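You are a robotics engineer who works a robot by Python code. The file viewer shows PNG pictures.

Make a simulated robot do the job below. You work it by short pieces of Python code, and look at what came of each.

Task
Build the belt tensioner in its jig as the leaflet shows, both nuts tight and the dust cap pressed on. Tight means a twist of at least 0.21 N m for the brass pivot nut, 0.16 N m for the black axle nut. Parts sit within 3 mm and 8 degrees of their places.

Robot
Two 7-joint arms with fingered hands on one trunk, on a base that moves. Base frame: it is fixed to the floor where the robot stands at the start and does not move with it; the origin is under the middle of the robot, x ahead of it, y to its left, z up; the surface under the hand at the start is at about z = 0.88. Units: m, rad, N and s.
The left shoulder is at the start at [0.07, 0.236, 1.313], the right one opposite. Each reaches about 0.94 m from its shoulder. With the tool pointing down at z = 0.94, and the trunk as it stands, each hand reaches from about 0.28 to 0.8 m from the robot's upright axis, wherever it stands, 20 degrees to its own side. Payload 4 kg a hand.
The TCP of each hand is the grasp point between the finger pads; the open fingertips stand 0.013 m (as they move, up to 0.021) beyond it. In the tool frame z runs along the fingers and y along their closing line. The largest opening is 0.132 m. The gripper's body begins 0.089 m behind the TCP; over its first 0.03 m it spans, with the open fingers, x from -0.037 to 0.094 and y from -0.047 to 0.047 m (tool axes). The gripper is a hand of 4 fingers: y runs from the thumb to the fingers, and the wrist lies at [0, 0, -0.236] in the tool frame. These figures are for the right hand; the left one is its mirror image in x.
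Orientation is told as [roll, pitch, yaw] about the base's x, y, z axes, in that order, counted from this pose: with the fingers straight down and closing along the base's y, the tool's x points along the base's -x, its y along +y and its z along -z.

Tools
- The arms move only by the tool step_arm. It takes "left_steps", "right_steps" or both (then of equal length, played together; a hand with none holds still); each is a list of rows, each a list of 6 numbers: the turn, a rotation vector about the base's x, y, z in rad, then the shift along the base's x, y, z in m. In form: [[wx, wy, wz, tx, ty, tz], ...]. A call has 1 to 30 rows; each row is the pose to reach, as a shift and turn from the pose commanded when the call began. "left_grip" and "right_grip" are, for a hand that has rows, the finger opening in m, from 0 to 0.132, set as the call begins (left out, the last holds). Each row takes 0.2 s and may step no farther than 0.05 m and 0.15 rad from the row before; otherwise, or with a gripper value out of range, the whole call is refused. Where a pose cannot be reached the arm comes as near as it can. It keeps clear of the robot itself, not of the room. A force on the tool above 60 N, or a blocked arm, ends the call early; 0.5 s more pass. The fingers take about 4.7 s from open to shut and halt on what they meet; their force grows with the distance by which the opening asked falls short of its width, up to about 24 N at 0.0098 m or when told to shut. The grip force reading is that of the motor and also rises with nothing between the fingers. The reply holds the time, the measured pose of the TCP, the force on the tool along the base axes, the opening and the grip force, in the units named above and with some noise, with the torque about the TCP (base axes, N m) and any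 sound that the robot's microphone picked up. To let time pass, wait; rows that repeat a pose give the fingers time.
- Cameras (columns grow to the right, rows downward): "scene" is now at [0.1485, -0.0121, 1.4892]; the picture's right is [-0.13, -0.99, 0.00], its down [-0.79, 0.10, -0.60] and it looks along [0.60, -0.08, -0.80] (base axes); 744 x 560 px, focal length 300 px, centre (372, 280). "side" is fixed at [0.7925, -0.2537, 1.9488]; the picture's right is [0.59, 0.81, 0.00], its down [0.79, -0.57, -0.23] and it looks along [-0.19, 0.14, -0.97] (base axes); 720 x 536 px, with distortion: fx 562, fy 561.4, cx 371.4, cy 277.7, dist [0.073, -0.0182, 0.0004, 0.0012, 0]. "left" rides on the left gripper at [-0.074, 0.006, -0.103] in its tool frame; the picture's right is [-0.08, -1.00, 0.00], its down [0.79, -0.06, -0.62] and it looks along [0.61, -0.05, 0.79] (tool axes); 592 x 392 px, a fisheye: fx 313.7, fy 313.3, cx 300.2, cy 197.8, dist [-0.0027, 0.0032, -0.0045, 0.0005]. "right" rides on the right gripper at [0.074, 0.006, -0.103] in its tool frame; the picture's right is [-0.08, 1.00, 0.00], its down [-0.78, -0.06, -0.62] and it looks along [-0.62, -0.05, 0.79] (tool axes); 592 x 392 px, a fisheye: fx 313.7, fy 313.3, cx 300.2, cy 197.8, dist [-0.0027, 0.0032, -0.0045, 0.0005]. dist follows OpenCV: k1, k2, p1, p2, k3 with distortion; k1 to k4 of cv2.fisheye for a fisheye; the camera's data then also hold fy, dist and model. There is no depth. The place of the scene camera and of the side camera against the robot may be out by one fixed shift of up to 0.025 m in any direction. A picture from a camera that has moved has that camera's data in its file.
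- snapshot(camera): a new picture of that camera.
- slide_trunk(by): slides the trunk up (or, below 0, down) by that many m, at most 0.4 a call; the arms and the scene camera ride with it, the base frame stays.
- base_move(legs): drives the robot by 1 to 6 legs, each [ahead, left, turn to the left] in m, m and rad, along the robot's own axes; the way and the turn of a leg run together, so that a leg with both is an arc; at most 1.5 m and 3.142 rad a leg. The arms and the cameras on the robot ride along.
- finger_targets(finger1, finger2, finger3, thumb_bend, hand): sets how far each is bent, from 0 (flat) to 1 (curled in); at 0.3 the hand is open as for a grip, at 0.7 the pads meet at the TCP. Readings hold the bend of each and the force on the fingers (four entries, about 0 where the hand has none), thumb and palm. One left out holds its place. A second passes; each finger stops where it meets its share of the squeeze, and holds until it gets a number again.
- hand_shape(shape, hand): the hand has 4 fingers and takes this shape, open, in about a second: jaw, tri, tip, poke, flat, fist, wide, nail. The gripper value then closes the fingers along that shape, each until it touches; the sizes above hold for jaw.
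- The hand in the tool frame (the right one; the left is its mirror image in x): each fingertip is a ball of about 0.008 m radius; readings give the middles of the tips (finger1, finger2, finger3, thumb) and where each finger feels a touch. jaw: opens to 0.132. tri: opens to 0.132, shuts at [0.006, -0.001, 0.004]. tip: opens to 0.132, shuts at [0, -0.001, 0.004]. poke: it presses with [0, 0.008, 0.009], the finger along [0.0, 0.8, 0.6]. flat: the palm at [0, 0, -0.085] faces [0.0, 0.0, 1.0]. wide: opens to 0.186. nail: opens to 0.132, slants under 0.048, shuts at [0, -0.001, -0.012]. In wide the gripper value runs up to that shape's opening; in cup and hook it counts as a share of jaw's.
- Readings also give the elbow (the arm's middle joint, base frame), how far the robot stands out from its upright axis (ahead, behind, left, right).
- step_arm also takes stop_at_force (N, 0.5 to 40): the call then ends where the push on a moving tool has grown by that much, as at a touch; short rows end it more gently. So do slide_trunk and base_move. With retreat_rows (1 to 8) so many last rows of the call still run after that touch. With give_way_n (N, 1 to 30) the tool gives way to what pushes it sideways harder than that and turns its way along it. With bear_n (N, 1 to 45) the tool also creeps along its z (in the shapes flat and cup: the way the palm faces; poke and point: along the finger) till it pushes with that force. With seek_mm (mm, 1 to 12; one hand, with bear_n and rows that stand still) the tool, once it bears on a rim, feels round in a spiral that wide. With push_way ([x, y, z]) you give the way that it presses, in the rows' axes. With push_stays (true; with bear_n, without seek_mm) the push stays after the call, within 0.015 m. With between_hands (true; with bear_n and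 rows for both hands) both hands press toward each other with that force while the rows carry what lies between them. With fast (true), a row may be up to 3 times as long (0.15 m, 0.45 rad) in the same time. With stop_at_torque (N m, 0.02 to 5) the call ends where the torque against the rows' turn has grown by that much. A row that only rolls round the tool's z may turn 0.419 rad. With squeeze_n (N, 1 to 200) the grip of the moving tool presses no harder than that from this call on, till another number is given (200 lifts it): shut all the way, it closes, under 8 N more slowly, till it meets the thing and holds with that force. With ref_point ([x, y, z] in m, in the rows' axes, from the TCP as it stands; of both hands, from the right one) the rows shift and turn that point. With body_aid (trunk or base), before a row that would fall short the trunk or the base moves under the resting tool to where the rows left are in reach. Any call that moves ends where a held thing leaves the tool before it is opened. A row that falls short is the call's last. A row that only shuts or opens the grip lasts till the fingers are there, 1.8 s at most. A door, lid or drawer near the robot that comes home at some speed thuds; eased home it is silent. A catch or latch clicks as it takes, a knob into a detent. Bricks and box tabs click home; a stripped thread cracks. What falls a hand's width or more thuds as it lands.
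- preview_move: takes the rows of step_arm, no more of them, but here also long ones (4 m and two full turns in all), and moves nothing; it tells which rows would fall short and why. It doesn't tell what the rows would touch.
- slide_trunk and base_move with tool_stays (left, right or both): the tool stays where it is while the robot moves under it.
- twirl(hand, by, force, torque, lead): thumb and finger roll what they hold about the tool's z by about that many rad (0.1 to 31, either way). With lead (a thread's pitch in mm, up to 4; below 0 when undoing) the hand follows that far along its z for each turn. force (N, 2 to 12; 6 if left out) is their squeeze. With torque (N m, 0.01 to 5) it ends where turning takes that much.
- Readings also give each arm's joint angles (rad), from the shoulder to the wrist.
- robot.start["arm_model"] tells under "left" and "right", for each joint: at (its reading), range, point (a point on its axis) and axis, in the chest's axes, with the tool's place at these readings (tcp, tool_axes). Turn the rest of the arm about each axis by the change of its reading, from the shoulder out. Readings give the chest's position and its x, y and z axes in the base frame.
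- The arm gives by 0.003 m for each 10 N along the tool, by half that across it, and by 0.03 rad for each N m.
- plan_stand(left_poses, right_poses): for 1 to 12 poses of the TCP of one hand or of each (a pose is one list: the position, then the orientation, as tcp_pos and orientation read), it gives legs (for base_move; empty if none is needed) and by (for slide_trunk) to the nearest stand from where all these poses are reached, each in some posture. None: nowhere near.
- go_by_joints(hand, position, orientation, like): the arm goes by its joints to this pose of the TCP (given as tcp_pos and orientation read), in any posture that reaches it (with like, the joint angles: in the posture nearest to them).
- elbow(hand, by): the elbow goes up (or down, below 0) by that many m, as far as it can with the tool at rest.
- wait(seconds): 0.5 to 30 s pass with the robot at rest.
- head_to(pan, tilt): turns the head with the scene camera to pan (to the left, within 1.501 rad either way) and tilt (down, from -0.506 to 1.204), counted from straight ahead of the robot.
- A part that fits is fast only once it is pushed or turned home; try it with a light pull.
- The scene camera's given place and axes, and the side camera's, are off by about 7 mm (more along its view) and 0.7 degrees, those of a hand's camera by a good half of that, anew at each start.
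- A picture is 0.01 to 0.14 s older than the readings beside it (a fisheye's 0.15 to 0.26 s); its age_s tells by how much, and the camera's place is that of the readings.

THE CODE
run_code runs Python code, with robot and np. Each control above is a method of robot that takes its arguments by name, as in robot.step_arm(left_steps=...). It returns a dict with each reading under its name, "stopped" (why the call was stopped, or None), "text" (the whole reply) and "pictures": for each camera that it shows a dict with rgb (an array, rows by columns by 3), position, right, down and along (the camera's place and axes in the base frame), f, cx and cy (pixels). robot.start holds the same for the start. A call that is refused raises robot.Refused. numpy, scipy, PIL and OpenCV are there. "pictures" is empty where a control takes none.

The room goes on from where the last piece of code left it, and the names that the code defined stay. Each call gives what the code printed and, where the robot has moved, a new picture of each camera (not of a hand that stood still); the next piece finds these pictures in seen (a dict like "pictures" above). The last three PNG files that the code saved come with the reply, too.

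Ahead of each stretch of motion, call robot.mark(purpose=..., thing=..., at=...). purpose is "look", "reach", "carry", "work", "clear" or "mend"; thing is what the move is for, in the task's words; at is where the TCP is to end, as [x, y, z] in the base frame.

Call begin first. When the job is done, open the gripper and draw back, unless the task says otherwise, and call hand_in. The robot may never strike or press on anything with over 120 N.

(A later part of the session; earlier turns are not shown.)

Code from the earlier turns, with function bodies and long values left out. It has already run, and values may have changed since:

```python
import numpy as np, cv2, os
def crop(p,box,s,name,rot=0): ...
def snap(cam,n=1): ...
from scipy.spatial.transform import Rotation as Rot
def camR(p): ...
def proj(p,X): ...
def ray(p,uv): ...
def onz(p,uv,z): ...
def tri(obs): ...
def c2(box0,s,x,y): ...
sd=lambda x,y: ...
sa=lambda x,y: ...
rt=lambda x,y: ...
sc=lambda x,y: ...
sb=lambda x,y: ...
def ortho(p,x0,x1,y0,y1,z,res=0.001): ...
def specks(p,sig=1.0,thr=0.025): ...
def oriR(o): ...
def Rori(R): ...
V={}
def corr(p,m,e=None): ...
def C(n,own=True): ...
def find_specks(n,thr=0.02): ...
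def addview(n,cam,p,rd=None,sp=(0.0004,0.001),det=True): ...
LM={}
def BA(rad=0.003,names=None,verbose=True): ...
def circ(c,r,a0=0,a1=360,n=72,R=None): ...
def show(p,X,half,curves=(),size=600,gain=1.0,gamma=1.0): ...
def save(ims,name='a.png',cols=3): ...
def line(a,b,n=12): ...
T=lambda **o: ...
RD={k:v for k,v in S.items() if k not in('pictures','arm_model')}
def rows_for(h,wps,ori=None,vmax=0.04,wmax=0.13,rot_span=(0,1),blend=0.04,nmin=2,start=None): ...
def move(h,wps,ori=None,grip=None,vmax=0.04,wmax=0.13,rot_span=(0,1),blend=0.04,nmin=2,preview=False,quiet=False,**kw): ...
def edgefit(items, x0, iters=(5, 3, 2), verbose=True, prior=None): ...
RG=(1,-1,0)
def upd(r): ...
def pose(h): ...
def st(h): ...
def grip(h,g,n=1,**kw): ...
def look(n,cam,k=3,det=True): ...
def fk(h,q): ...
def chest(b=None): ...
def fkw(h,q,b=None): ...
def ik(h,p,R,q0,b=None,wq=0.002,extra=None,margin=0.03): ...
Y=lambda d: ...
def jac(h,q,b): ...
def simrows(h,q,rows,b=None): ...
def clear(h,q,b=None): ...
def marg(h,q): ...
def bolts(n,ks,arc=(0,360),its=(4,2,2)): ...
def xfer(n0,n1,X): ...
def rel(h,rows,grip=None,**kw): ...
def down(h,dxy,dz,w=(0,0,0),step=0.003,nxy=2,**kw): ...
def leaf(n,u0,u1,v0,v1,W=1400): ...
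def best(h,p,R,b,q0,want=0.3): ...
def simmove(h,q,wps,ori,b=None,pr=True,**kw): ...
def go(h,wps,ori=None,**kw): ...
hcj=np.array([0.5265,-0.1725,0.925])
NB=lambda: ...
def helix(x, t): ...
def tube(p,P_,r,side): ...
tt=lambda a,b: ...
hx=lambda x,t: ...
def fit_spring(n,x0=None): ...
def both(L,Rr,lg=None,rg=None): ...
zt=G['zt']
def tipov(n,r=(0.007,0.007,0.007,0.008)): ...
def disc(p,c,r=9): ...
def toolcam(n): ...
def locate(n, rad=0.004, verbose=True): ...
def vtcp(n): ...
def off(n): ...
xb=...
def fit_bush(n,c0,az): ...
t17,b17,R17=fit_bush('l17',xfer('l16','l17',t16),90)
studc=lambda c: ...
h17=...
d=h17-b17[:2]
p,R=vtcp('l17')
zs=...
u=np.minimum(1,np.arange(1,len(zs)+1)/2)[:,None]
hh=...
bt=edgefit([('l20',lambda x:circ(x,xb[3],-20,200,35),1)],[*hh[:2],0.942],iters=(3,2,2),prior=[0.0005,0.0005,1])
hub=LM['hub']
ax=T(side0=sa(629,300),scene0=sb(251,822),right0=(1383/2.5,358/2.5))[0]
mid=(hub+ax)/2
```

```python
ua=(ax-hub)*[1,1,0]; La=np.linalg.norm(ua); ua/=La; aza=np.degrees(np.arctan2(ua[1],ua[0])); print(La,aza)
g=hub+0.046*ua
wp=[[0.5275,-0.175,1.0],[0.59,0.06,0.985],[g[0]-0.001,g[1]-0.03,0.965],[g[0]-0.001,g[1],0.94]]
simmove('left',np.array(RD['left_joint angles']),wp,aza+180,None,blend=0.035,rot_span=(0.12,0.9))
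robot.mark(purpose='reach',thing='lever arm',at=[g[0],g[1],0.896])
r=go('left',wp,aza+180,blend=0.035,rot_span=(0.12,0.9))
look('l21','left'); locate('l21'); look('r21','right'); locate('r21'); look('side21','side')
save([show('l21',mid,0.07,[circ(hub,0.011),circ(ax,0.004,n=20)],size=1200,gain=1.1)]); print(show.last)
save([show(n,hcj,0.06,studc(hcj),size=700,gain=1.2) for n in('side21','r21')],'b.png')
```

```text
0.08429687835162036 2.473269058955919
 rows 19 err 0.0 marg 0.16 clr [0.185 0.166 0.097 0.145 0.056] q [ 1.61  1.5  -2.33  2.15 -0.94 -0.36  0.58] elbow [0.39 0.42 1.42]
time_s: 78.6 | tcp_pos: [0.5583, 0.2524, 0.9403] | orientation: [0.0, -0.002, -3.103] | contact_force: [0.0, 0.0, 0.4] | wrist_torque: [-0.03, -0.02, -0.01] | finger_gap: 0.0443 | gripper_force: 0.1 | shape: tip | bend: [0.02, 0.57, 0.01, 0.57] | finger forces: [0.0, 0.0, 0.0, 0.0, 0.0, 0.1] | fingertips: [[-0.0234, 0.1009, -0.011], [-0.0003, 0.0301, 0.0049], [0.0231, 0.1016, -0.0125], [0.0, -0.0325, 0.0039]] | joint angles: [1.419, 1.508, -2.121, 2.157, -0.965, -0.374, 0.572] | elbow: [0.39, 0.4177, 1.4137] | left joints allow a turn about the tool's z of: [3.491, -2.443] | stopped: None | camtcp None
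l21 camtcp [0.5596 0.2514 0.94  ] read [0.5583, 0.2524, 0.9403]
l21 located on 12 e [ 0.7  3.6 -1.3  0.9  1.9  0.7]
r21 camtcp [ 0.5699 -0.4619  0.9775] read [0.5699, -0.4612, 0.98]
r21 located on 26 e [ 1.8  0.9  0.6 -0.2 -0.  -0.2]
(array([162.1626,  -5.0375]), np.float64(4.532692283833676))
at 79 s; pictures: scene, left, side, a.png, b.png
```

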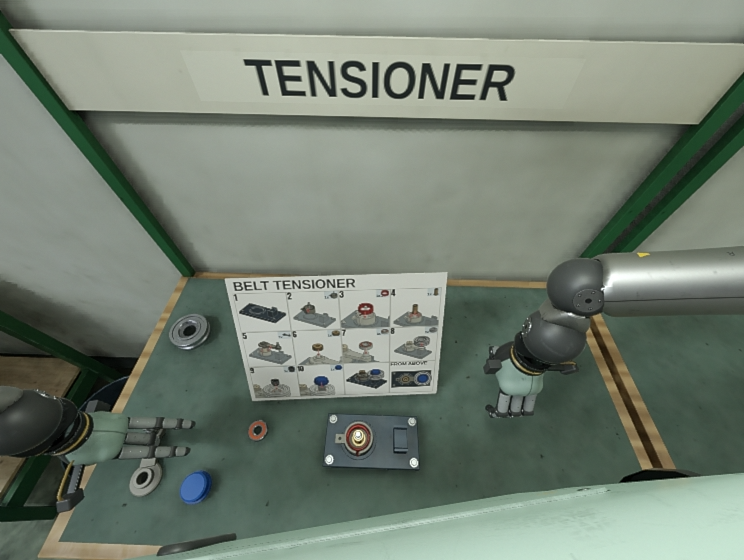

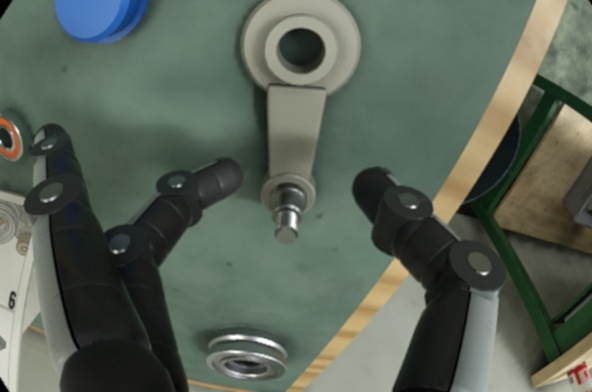

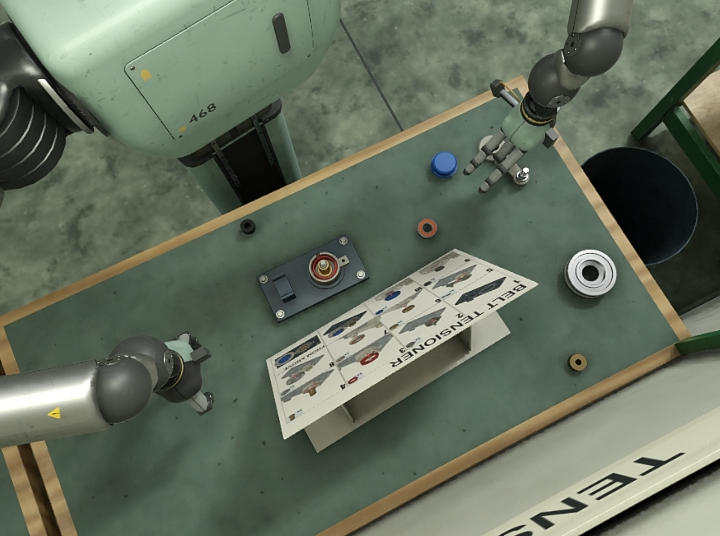

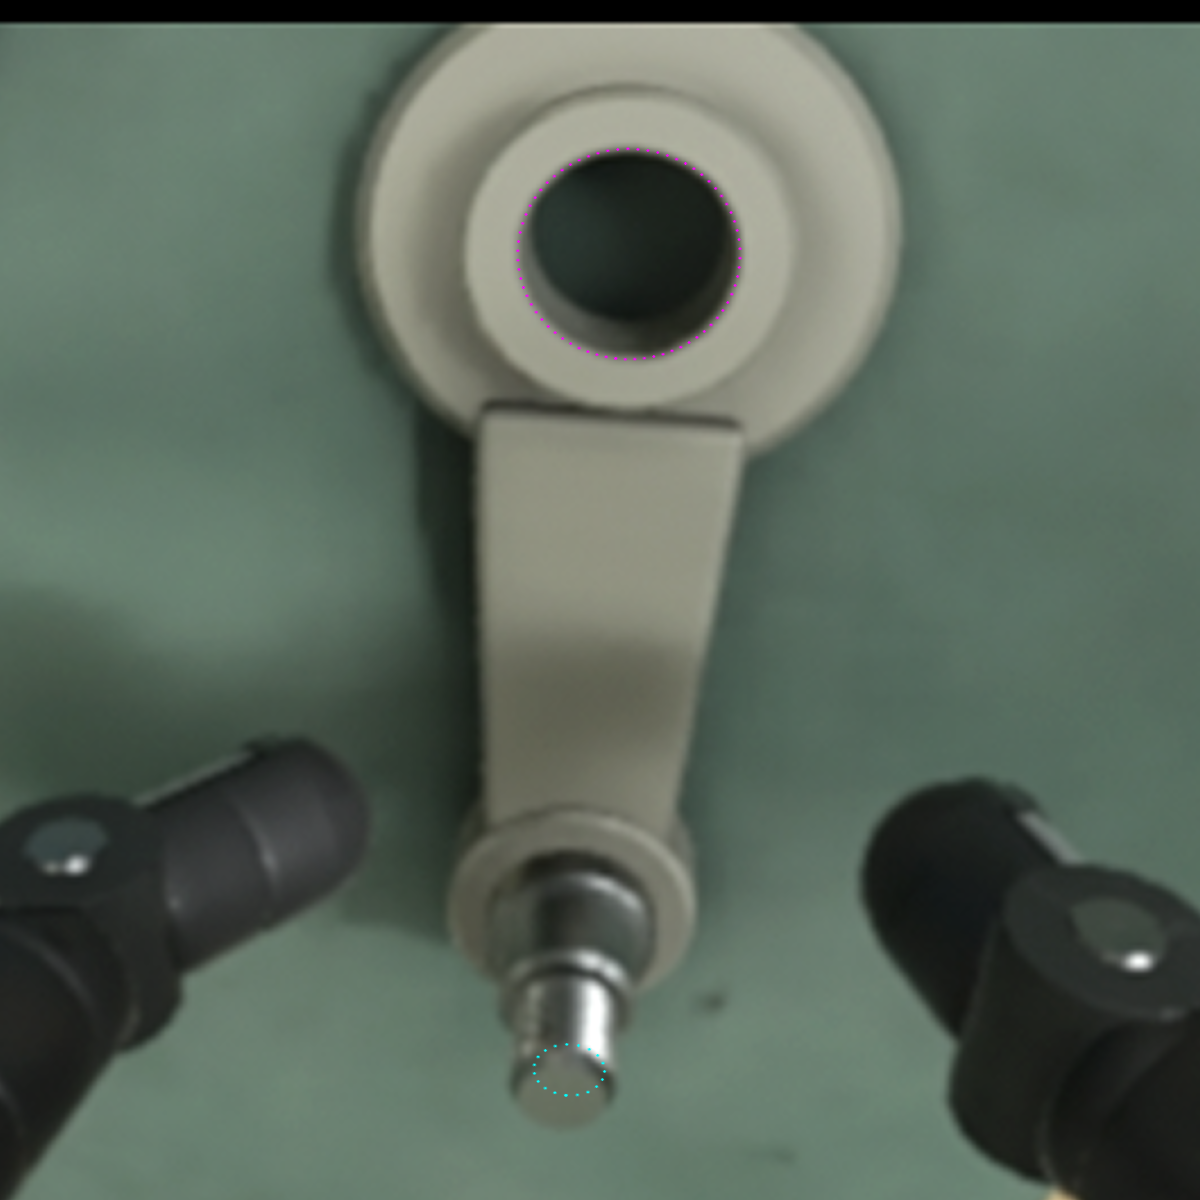

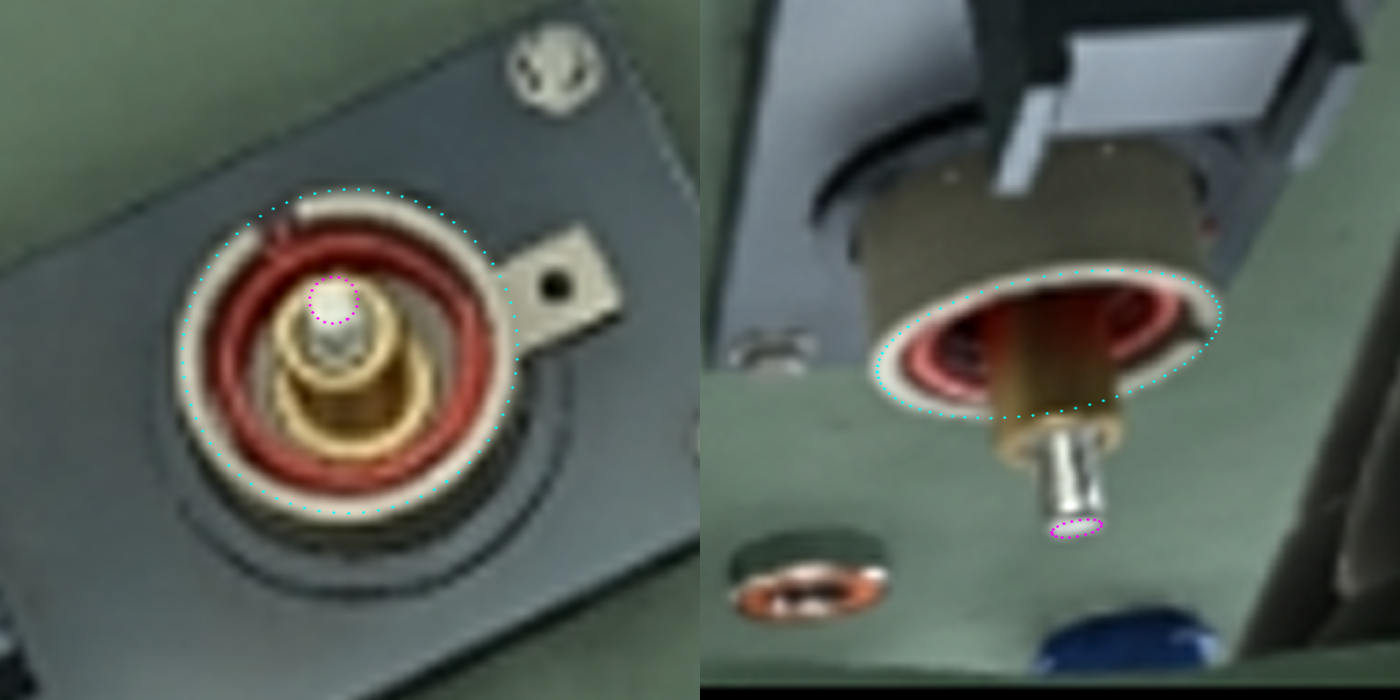

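```python
z21=lambda x,y:np.array([162.1626,-5.0375])+np.array([x,y])/4.53269
print(T(l21=z21(483,413),side0=sa(474,245),scene0=sb(326,1067)))
print(T(l21=z21(741,432),side0=sa(529,205),scene0=sb(222,1080)))
print('axle top',T(l21=z21(564,1093),side0=sa(629,300),right0=(1383/2.5,358/2.5)))
xa=edgefit([('l21',lambda x:circ(x[:3],x[3],0,360,50),1),('l4',lambda x:circ(x[:3],x[4],0,360,20),1),('right0',lambda x:circ(x[:3],x[4],0,360,20),1),('scene8',lambda x:circ(x[:3],x[4],0,360,20),1)],[*hub,0.011,0.011],iters=(2,2))
xd=edgefit([('l21',lambda x:circ([xa[0],xa[1],x[0]],x[1],35,130,30),-1),('l21',lambda x:circ([xa[0],xa[1],x[0]],x[1],230,325,30),-1)],[0.885,0.0285],iters=(3,2))
xe=edgefit([('l21',lambda x:circ(x[:3],x[3],50,100,15),-1),('l21',lambda x:circ(x[:3],x[3],265,315,15),-1),('l21',lambda x:circ(x[:3],x[3],130,235,25),-1),('l4',lambda x:circ(x[:3],x[4],-110,110,30),-1)],[*ax[:2],0.8955,0.016,0.016],iters=(4,2,2))
xt=edgefit([('l21',lambda x:circ([xe[0],xe[1],x[0]],0.004,130,230,12),-1)],[0.926],iters=(3,2))
ua=np.r_[xe[:2]-xa[:2],0]; La=np.linalg.norm(ua); ua/=La; aza=np.degrees(np.arctan2(ua[1],ua[0])); print(La,aza,off('l21'))
print(onz(C('l21'),[z21(478,600),z21(716,615),z21(487,800),z21(678,810)],0.893))
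save([show('l21',mid,0.07,[circ(xa[:3],xa[3]),circ(xe[:3],xe[3]),circ([*xe[:2],xt[0]],0.004,n=20),circ([*xa[:2],xd[0]],xd[1])],size=1000,gain=1.1)])
```

```text
(array([0.5362, 0.2362, 0.8892]), [array([0.4, 0.8]), array([-0.4,  0.1]), array([-0.2,  0. ])])
(array([0.5356, 0.2649, 0.8888]), [array([0.6, 1.6]), array([-0.5,  0.2]), array([-0.3,  0.1])])
axle top (array([0.5992, 0.2525, 0.9257]), [array([-0.2, -2.7]), array([-0.2,  0.4]), array([0.6, 0.7])])
fit [0.51463, 0.24958, 0.89807, 0.01082, 0.01036] n 110 med 0.1
fit [0.88966, 0.02716] n 40 med 0.09
fit [0.59953, 0.25241, 0.89466, 0.01612, 0.01605] n 79 med 0.11
fit [0.92671] n 9 med 0.29
0.08494723198005351 1.9088789168464193 [-0.0012 -0.0032  0.0016]
[[0.557  0.2374 0.893 ]
 [0.5557 0.2646 0.893 ]
 [0.5841 0.2404 0.893 ]
 [0.5826 0.264  0.893 ]]
at 79 s; pictures: a.png
```

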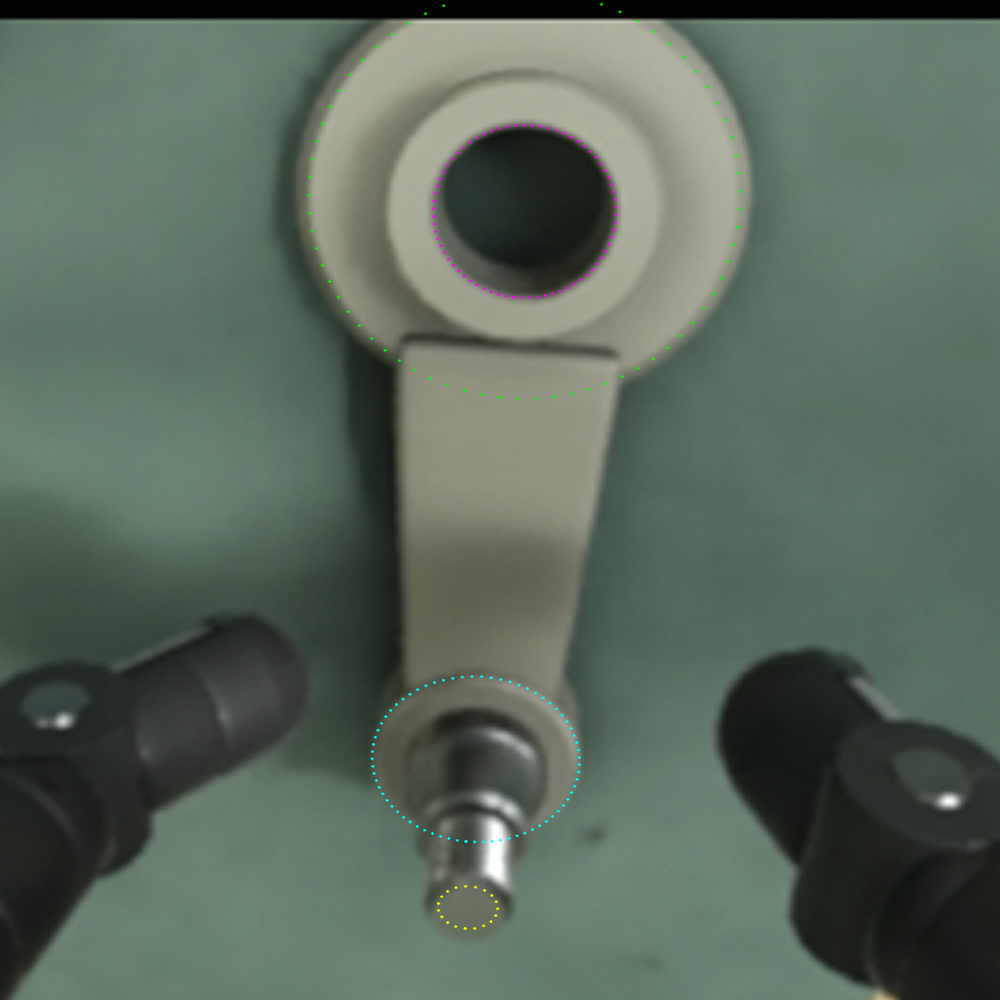

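```python
g=xa[:3]+0.046*ua; p,R=vtcp('l21'); g=g+R@[0,-0.0003,0]
d=g[:2]-p[:2]; dz=zt+0.0125-p[2]; print(d,dz)
w=Rot.from_matrix(Y(aza+180)@R.T).as_rotvec()
zs=np.r_[-0.006,-0.017,-0.028,dz+0.008,dz+0.005]; u=np.minimum(1,np.arange(1,len(zs)+1)/3)[:,None]
r=rel('left',np.c_[u*w,u*d,zs])
r=down('left',(0,0),-0.009,step=0.0015,stop_at_force=3)
r=grip('left',0.0,squeeze_n=16)
look('l22','left'); locate('l22')
save([show('l22',mid,0.07,[circ(xa[:3],xa[3]),circ(xe[:3],xe[3]),circ([*xe[:2],xt[0]],0.004,n=20),circ([*xa[:2],xd[0]],xd[1])],size=1000,gain=1.1)])
```

```text
[ 0.0005 -0.0037] -0.04466305767114698
time_s: 79.9 | tcp_pos: [0.5597, 0.2486, 0.9009] | orientation: [0.0, -0.004, -3.102] | contact_force: [0.8, 0.0, 0.0] | wrist_torque: [-0.01, 0.0, -0.01] | finger_gap: 0.0443 | gripper_force: 0.1 | shape: tip | bend: [0.02, 0.57, 0.01, 0.57] | finger forces: [0.0, 0.0, 0.1, 0.0, 0.0, 0.1] | fingertips: [[-0.0234, 0.1009, -0.011], [-0.0003, 0.0301, 0.0049], [0.0231, 0.1016, -0.0125], [0.0, -0.0325, 0.0039]] | joint angles: [1.323, 1.419, -2.157, 2.072, -0.822, -0.396, 0.546] | elbow: [0.4165, 0.4127, 1.4002] | left joints allow a turn about the tool's z of: [3.491, -2.443] | stopped: None | camtcp None
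time_s: 81.7 | tcp_pos: [0.5596, 0.2473, 0.8948] | orientation: [0.0, -0.002, -3.103] | contact_force: [0.4, -0.3, 0.0] | wrist_torque: [0.01, 0.0, 0.05] | finger_gap: 0.0448 | gripper_force: 0.1 | shape: tip | bend: [0.02, 0.57, 0.01, 0.57] | finger forces: [0.0, 0.0, 0.1, 0.1, 0.0, 0.0] | fingertips: [[-0.0234, 0.1009, -0.011], [-0.0003, 0.0301, 0.0049], [0.0231, 0.1016, -0.0125], [0.0, -0.0325, 0.0039]] | joint angles: [1.309, 1.407, -2.159, 2.058, -0.803, -0.398, 0.541] | elbow: [0.4191, 0.4131, 1.3952] | left joints allow a turn about the tool's z of: [3.491, -2.443] | stopped in row 6 (left hand): the force on the tool changed by as much as was asked; the commanded pose now lies on the row's line, as far along as the tool got | stopped: stopped in row 6 (left hand): the force on the tool changed by as much as was asked; the commanded pose now lies on the row's line, as far along as the tool got | camtcp None
time_s: 83.8 | tcp_pos: [0.5596, 0.2474, 0.8945] | orientation: [0.0, -0.002, -3.103] | contact_force: [0.2, 0.3, 0.7] | mean force: [0.15, 0.05, 0.26] | wrist_torque: [-0.01, 0.0, -0.01] | finger_gap: 0.0237 | gripper_force: 15.7 | shape: tip | bend: [0.14, 0.65, 0.12, 0.62] | finger forces: [0.0, 13.6, 0.0, 0.0, 13.9, 0.0] | fingertips: [[-0.0232, 0.0899, -0.0021], [-0.0003, 0.0168, 0.0054], [0.0225, 0.0913, -0.0031], [0.0, -0.0217, 0.0024]] | touch: [-, [0.0, 0.011, 0.0038], -, [0.0004, -0.015, 0.0034]] | joint angles: [1.309, 1.407, -2.159, 2.056, -0.801, -0.398, 0.539] | elbow: [0.4191, 0.4131, 1.3952] | left joints allow a turn about the tool's z of: [3.491, -2.443] | stopped: None | camtcp None
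l22 camtcp [0.5593 0.2469 0.8954] read [0.5596, 0.2474, 0.8945]
l22 located on 1 e [0. 0. 0. 0. 0. 0.]
at 84 s; pictures: scene, left, side, a.png
```

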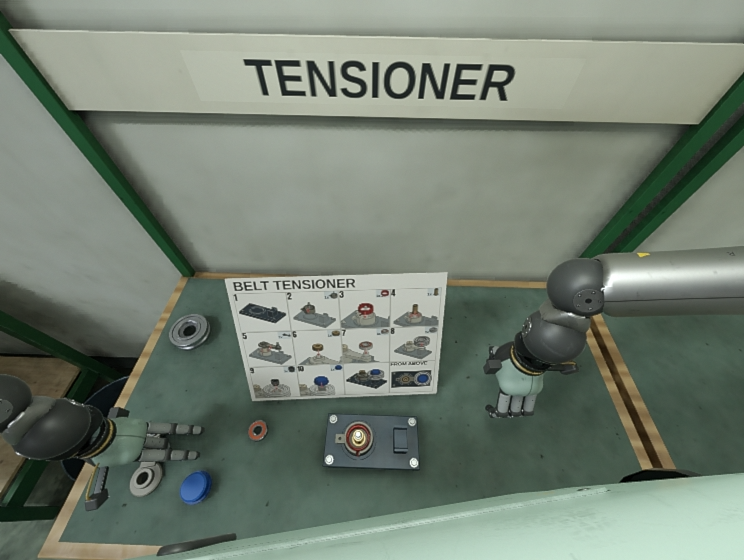

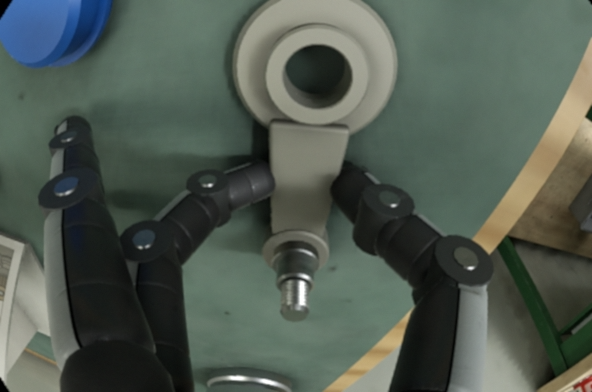

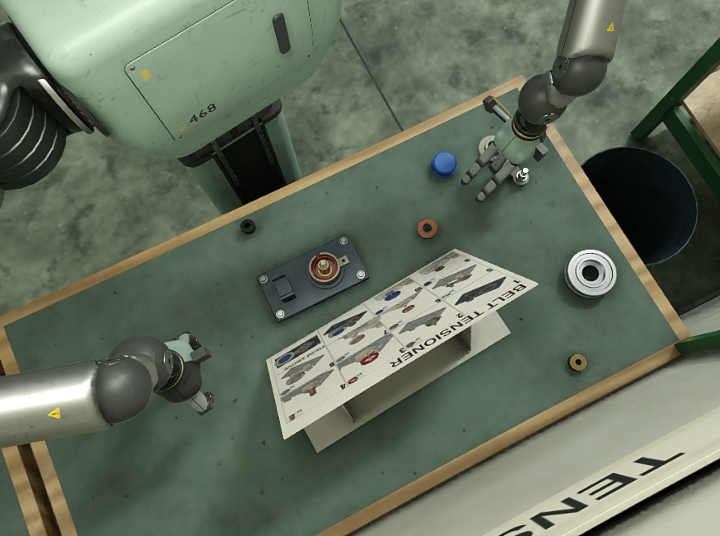

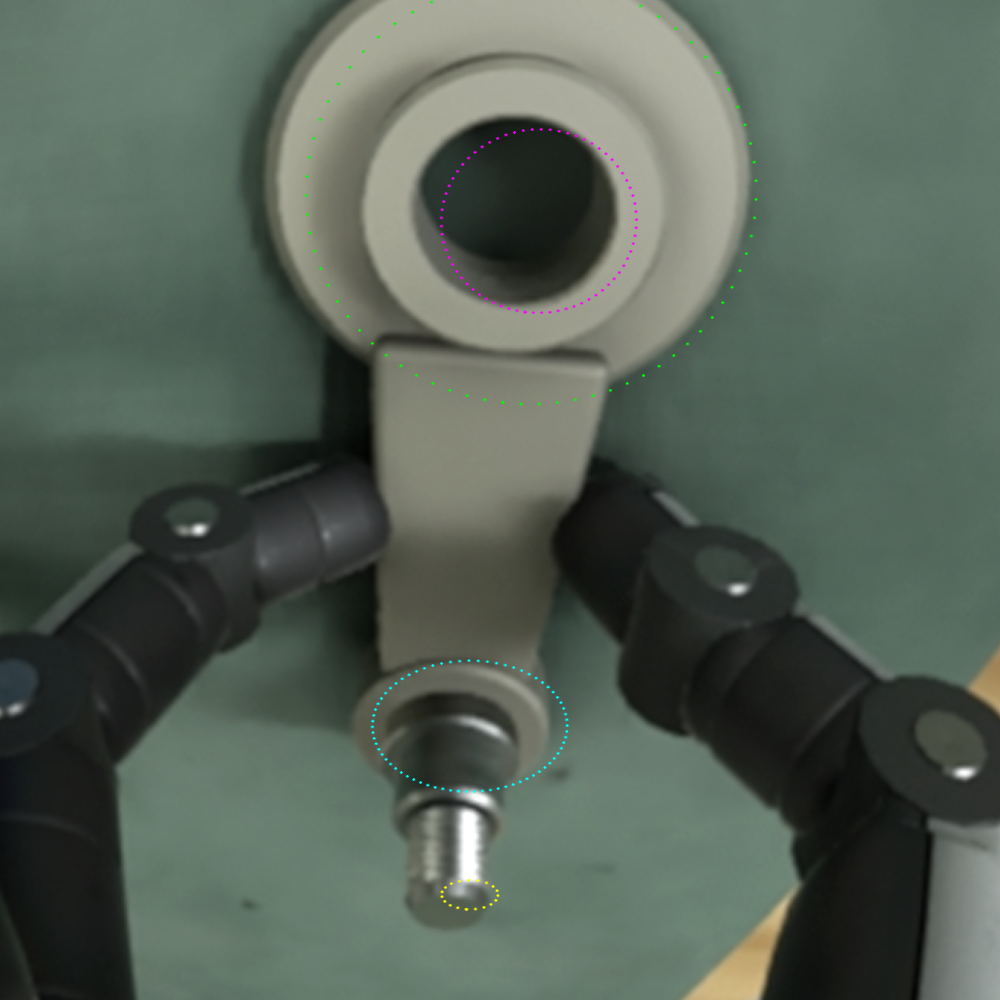

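```python
V['l22']['e']=V['l21']['e'].copy()
AP=np.array([xa[3],0.0163,xd[1],xd[0]-zt,0.0161,xe[2]-zt,xt[0]-zt,0.0045]); HB=xa[2]-zt
def armR(x): return Rot.from_rotvec([x[3],x[4],0]).as_matrix()@Rot.from_euler('z',x[5]).as_matrix()
def armc(x,A=None):
    A=AP if A is None else A; R=armR(x); P_=lambda s,z:x[:3]+R@[s,0,z]
    return [circ(P_(0,HB),A[0],0,360,50,R),circ(P_(0,A[3]),A[2],40,125,25,R),circ(P_(0,A[3]),A[2],235,320,25,R),circ(P_(0.085,A[5]),A[4],50,105,15,R),circ(P_(0.085,A[5]),A[4],255,310,15,R),circ(P_(0.085,A[5]),A[4],135,225,20,R),circ(P_(0.085,A[6]),A[7],-70,70,12,R)]
def fit_arm(n,x0,its=(6,3,2),prior=None):
    ch=[(1/3,)*3]*3+[(1,-0.8,0)]*2+[(1/3,)*3,(1/3,)*3]; sg=[1,-1,-1,-1,-1,0,0]
    return edgefit([(n,(lambda x,i=i:armc(x)[i]),sg[i],ch[i]) for i in range(7)],x0,iters=its,prior=prior)
A22=fit_arm('l22',[xa[0],xa[1],zt,0,0,np.radians(aza)],prior=[1,1,1,.02,.02,1])
a=show('l22',mid,0.07,armc(A22),size=900,gain=1.1)
robot.mark(purpose='carry',thing='lever arm',at=[0.52,-0.219,0.938])
r=rel('left',[[0,0,0.004],[0,0,0.012],[0.001,-0.002,0.024],[0.002,-0.005,0.034],[0.003,-0.008,0.04]])
look('l23','left'); locate('l23')
def xpose(n0,n1,x):
    R=camR(C(n1))@camR(C(n0)).T@armR(x); yaw=np.arctan2(R[1,0],R[0,0]); w=Rot.from_matrix(R@Rot.from_euler('z',-yaw).as_matrix()).as_rotvec()
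    return np.r_[xfer(n0,n1,x[:3]),w[:2],yaw]
print(xpose('l22','l23',A22))
A23=fit_arm('l23',xpose('l22','l23',A22))
save([a,show('l23',mid+[0,-0.008,0.04],0.07,armc(A23),size=900,gain=1.1)])
```

```text
fit [0.51321, 0.25053, 0.88357, 0.02134, 0.01569, 0.02892] n 158 med 0.28
time_s: 85.2 | tcp_pos: [0.5628, 0.239, 0.9341] | orientation: [0.0, -0.002, -3.103] | contact_force: [0.0, 0.1, -1.0] | wrist_torque: [0.01, -0.02, 0.01] | finger_gap: 0.0237 | gripper_force: 15.7 | shape: tip | bend: [0.16, 0.65, 0.19, 0.62] | finger forces: [0.0, 13.8, 0.0, 0.1, 13.7, 0.0] | fingertips: [[-0.0228, 0.0868, 0.0007], [-0.0007, 0.0167, 0.005], [0.0227, 0.0831, 0.002], [0.0, -0.0217, 0.0024]] | touch: [-, [0.0004, 0.0114, 0.0037], -, [-0.0004, -0.0153, 0.0031]] | joint angles: [1.374, 1.466, -2.093, 2.157, -0.953, -0.391, 0.611] | elbow: [0.4028, 0.4173, 1.4054] | left joints allow a turn about the tool's z of: [3.491, -2.269] | stopped: None | camtcp None
l23 camtcp [0.5615 0.2392 0.9353] read [0.5628, 0.239, 0.9341]
l23 located on 1 e [0. 0. 0. 0. 0. 0.]
[0.5148 0.2391 0.9248 0.0194 0.0144 0.0298]
fit [0.51478, 0.23905, 0.9242, 0.02993, -0.00138, 0.02876] n 150 med 0.21
at 85 s; pictures: scene, left, side, a.png
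```

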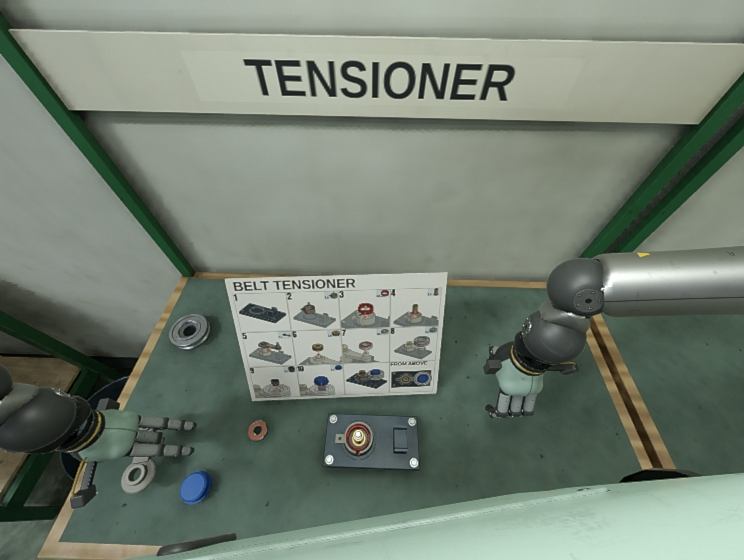

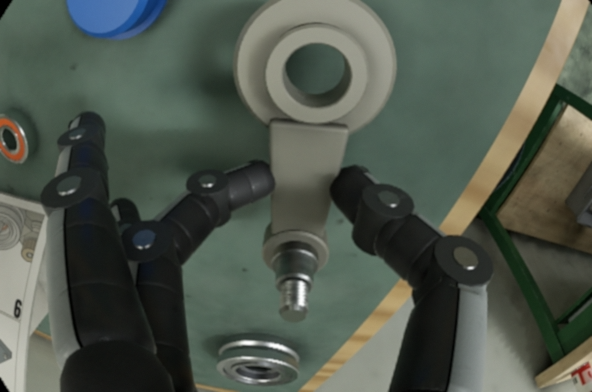

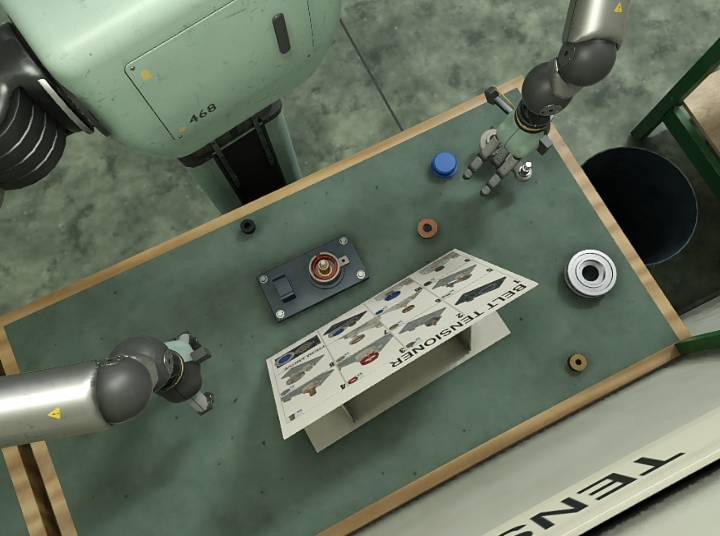

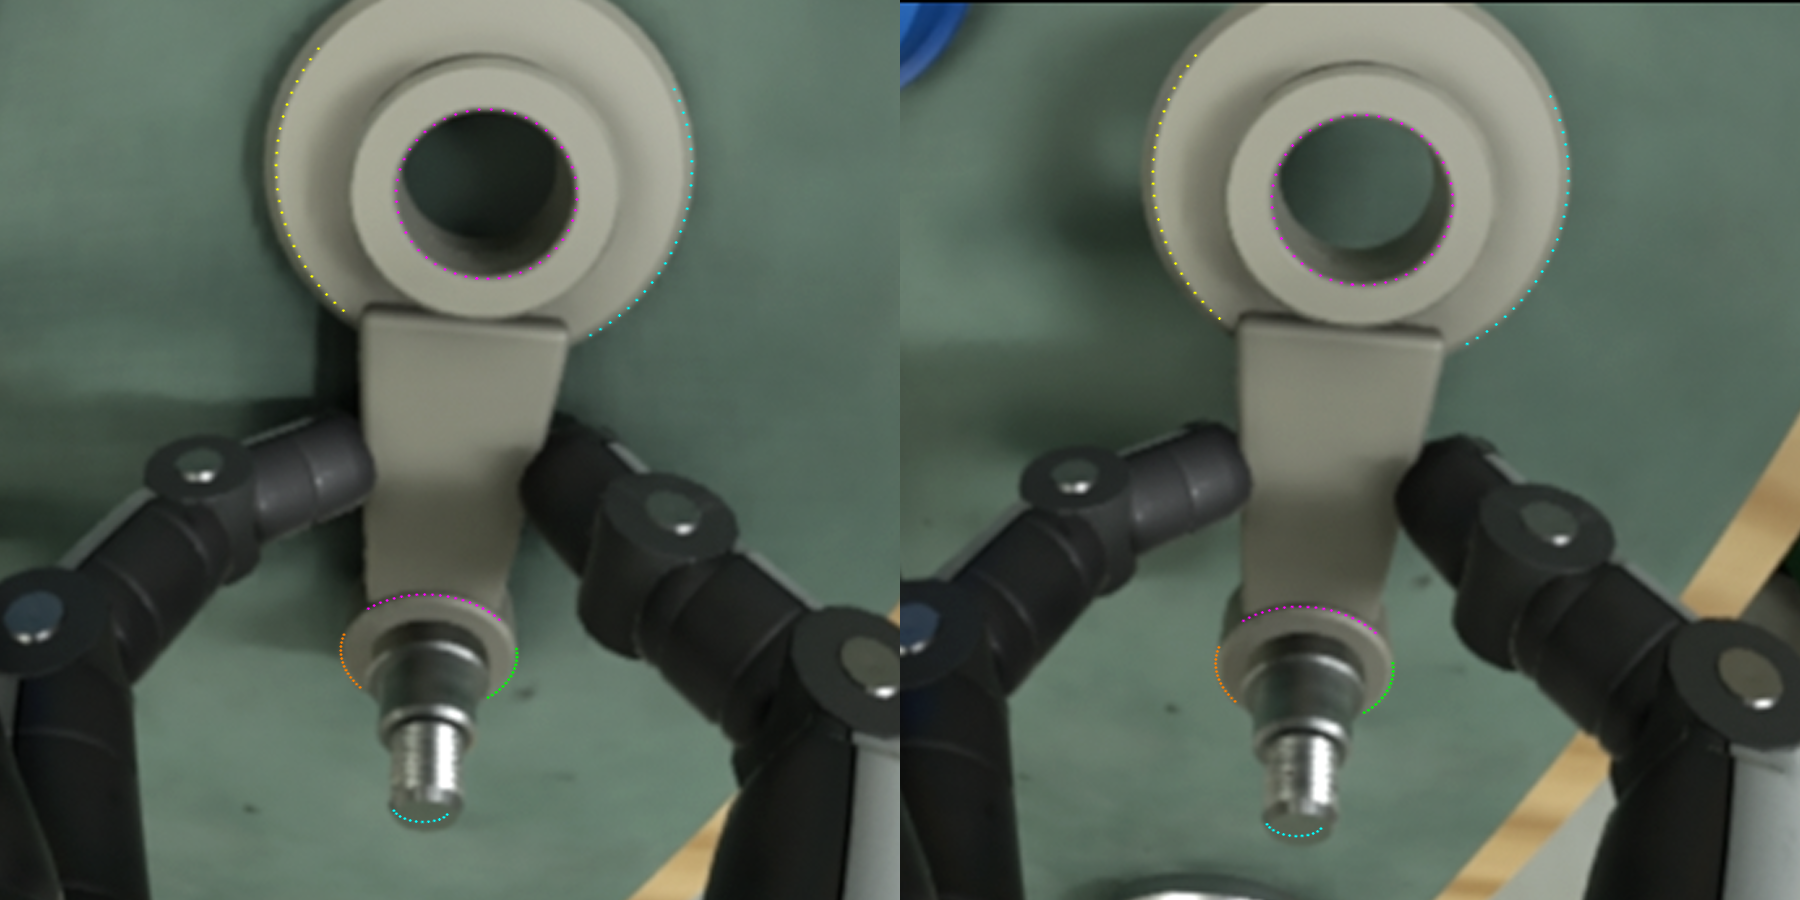

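```python
def carry_target(n,X,Xt,Rw,e=(0.0008,-0.0003,-0.0012)):
    p,R=vtcp(n); return np.asarray(Xt)+Rw@(p-np.asarray(X))-np.array(e),Rw@R
JAZ=80.8
Rw=Rot.from_euler('z',np.radians(JAZ-180)-A23[5]).as_matrix()@Rot.from_rotvec([-0.015,0,0]).as_matrix()
pt,Rt=carry_target('l23',A23[:3],[0.527,-0.173,0.968],Rw); print(pt,np.degrees(Rori(Rt)))
wp=[[0.585,0.07,0.975],[0.535,-0.1,0.99],pt]
simmove('left',np.array(RD['left_joint angles']),wp,Rt,None,blend=0.07,rot_span=(0,0.85),wmax=0.12)
r=go('left',wp,Rt,blend=0.07,rot_span=(0,0.85),wmax=0.12)
look('l24','left'); locate('l24'); look('r24','right'); locate('r24')
A24=fit_arm('l24',xpose('l23','l24',A23))
save([show('l24',[0.52,-0.21,0.95],0.085,armc(A24)+studc([0.527,-0.173]),size=1000,gain=1.3),show('r24',[0.52,-0.21,0.95],0.07,size=1000,gain=1.3)])
```

```text
[ 0.5178 -0.2187  0.9803] [ 0.8588 -0.1477 81.3613]
 rows 21 err 0.0 marg 0.1 clr [0.182 0.169 0.099 0.156 0.062] q [ 1.37 -0.1  -1.91  2.01 -1.36 -0.3   0.4 ] elbow [0.68 0.01 1.35]
time_s: 90.6 | tcp_pos: [0.5194, -0.2186, 0.9794] | orientation: [0.02, 0.005, 1.421] | contact_force: [0.4, 0.4, -2.2] | wrist_torque: [-0.04, 0.02, -0.02] | finger_gap: 0.0236 | gripper_force: 15.7 | shape: tip | bend: [0.16, 0.65, 0.19, 0.62] | finger forces: [0.0, 13.8, 0.1, 0.0, 13.8, 0.0] | fingertips: [[-0.0228, 0.0868, 0.0007], [-0.0007, 0.0167, 0.005], [0.0227, 0.0831, 0.002], [0.0, -0.0217, 0.0024]] | touch: [-, [0.0001, 0.0104, 0.0039], -, [0.0005, -0.015, 0.0028]] | joint angles: [1.459, -0.129, -1.988, 2.044, -1.246, -0.265, 0.431] | elbow: [0.6817, 0.0009, 1.385] | left joints allow a turn about the tool's z of: [3.491, -2.618] | stopped: None | camtcp None
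l24 camtcp [ 0.519  -0.2183  0.9805] read [0.5194, -0.2186, 0.9794]
l24 located on 15 e [ 1.  -1.7 -1.3  0.4 -0.4  1. ]
r24 camtcp [ 0.5705 -0.4621  0.9776] read [0.57, -0.4626, 0.979]
r24 located on 28 e [ 0.9 -0.2  0.2  0.2 -0.4  0.5]
fit [0.52773, -0.17279, 0.97094, 0.02577, -0.00362, -1.71849] n 134 med 0.28
at 91 s; pictures: scene, left, side, a.png
```

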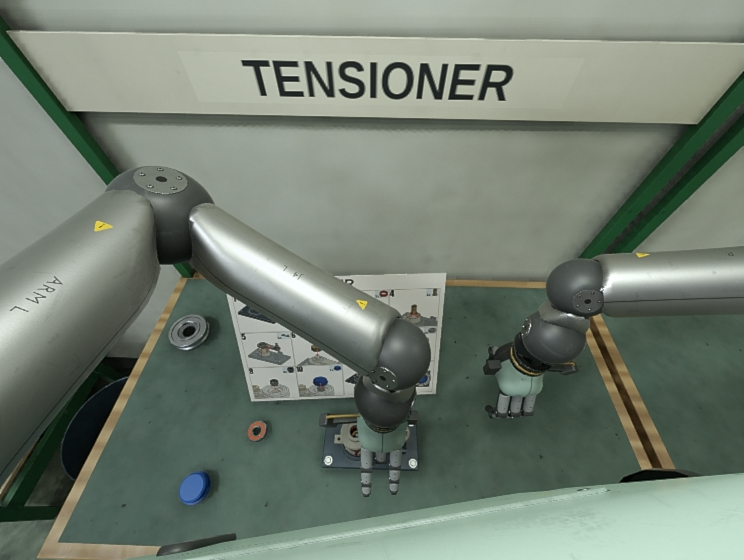

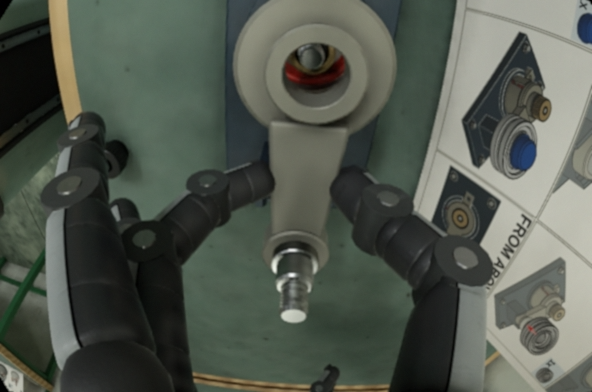

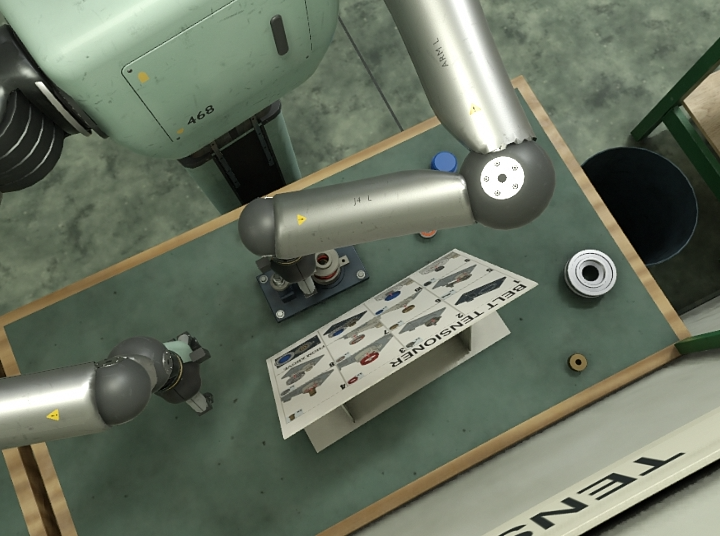

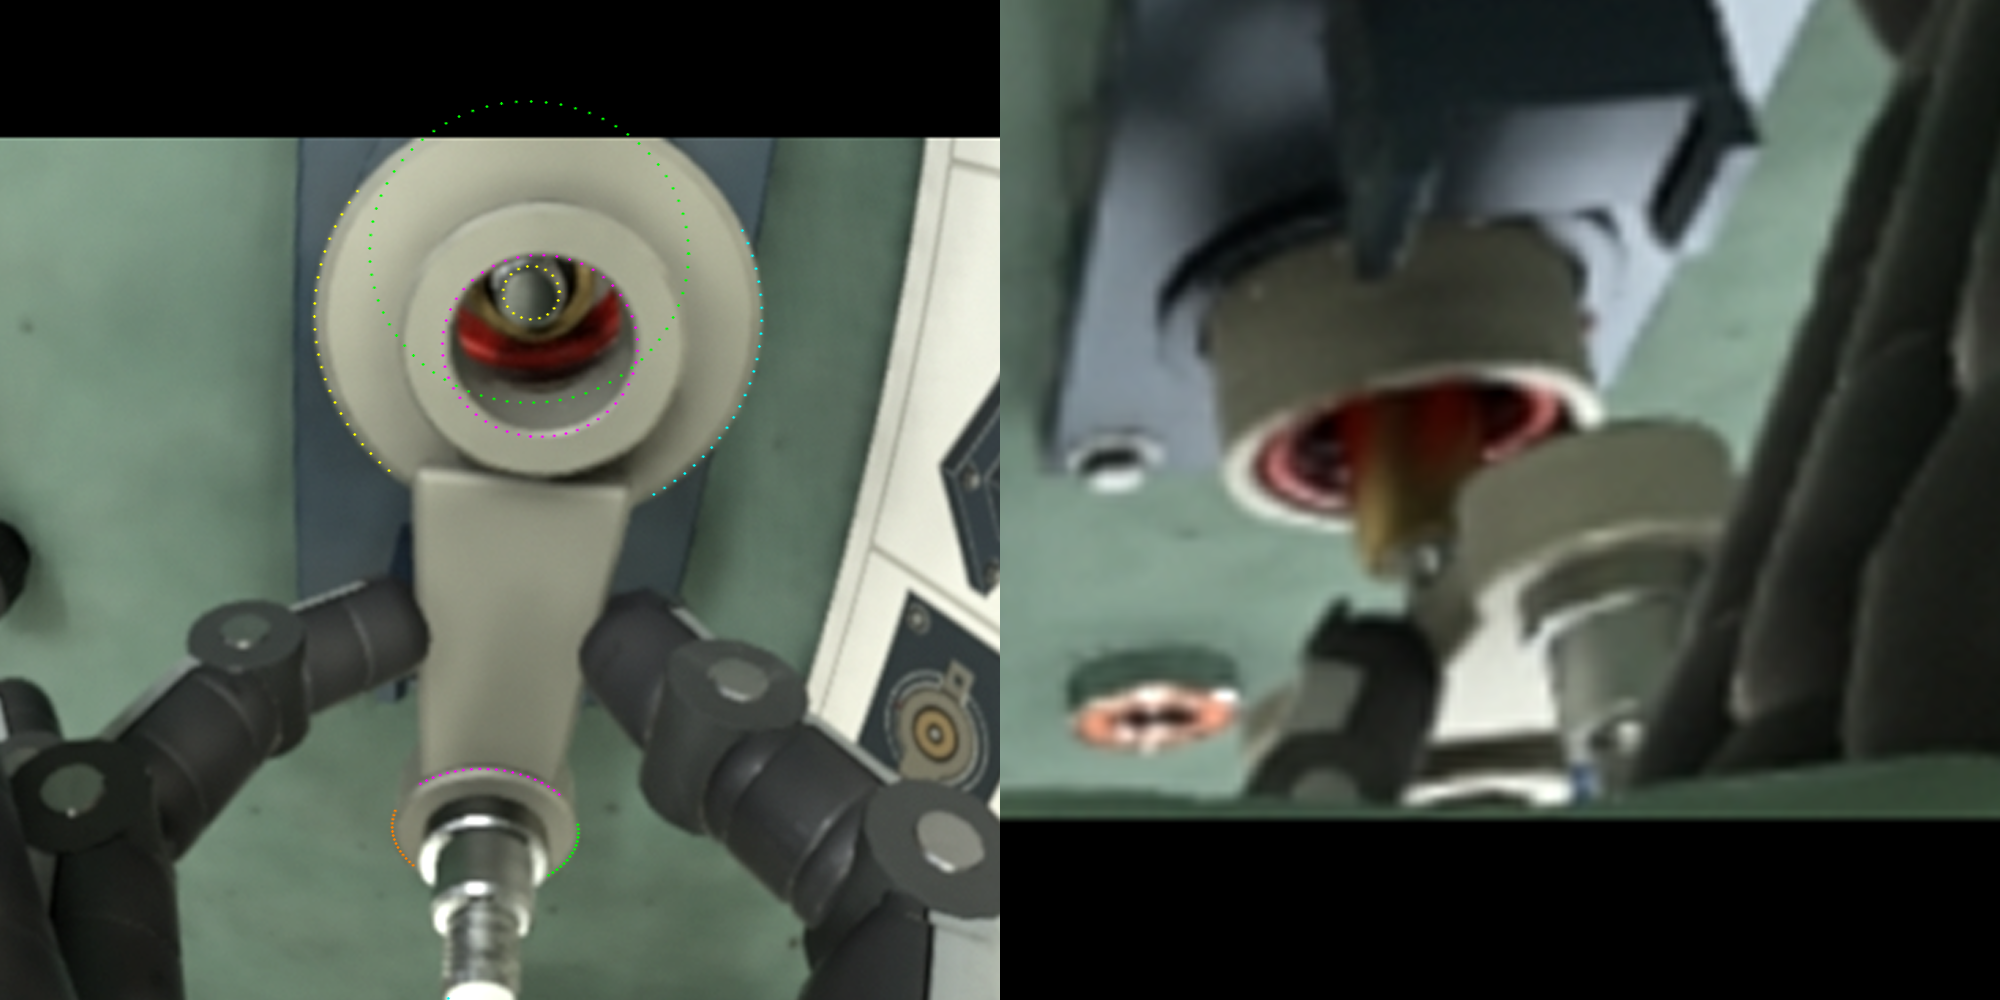

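```python
At=xpose('l23','l24',A23); print(At)
def centre_dark(n,c,r,sign,arc=(0,360),its=(3,2,2),ch=(1/3,)*3,free_r=False):
    if free_r: return edgefit([(n,lambda x:circ([x[0],x[1],c[2]],x[2],*arc,30),sign,ch)],[c[0],c[1],r],iters=its)
    return edgefit([(n,lambda x:circ([x[0],x[1],c[2]],r,*arc,30),sign,ch)],c[:2],iters=its)
print('cradle',T(r5=(66,134),side0=sd(613,484))[0],T(r5=(92,221),side0=sd(668,602))[0],T(r5=(113,135),side0=sd(687,440))[0])
d=np.array([0.527,-0.173])-At[:2]; print(d)
p,R=vtcp('l24')
r=down('left',d,-0.022,w=(-0.008,0,np.radians(JAZ-180)-At[5]),step=0.006,ref_point=(At[:3]-p).tolist())
look('l25','left'); locate('l25'); look('r25','right'); locate('r25')
At=xpose('l23','l25',A23); print(At)
save([show('l25',[0.527,-0.173,0.95],0.02,[armc(At)[0],circ(At[:3],AP[0]),circ([0.527,-0.173,0.9577],0.004),circ([0.527,-0.173,0.942],0.01)],size=1000,gain=1.3),show('r25',[0.515,-0.25,0.94],0.05,armc(At)[3:]+[circ(At[:3]+armR(At)@[0.085,0,0],0.0161),circ(At[:3]+armR(At)@[0.085,0,0.925-At[2]],0.0161)],size=1000,gain=1.6)])
```

```text
[ 0.5285 -0.174   0.9677 -0.0102 -0.0092 -1.7278]
cradle [ 0.4912 -0.2678  0.929 ] [ 0.5341 -0.2744  0.9332] [ 0.4943 -0.2415  0.9317]
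[-0.0015  0.001 ]
time_s: 91.8 | tcp_pos: [0.5164, -0.2163, 0.9589] | orientation: [0.015, 0.009, 1.411] | contact_force: [0.5, -0.2, -1.9] | wrist_torque: [-0.03, -0.01, -0.04] | finger_gap: 0.0236 | gripper_force: 16.0 | shape: tip | bend: [0.16, 0.65, 0.19, 0.62] | finger forces: [0.0, 13.8, 0.0, 0.1, 13.7, 0.1] | fingertips: [[-0.0228, 0.0868, 0.0007], [-0.0007, 0.0167, 0.005], [0.0227, 0.0831, 0.002], [0.0, -0.0217, 0.0024]] | touch: [-, [-0.0001, 0.0111, 0.0042], -, [-0.0006, -0.0151, 0.003]] | joint angles: [1.419, -0.133, -2.035, 2.012, -1.213, -0.318, 0.391] | elbow: [0.6797, -0.0009, 1.3685] | left joints allow a turn about the tool's z of: [3.491, -2.618] | stopped: None | camtcp None
l25 camtcp [ 0.518  -0.2164  0.9578] read [0.5164, -0.2163, 0.9589]
l25 located on 14 e [-0.5 -1.   0.2  2.3  0.2  0.9]
r25 camtcp [ 0.5704 -0.462   0.9776] read [0.5699, -0.4626, 0.979]
r25 located on 29 e [ 1.  -0.3  0.1  0.1 -0.3  0.4]
[ 0.5266 -0.1715  0.9464 -0.015  -0.0149 -1.7366]
at 92 s; pictures: scene, left, side, a.png
```

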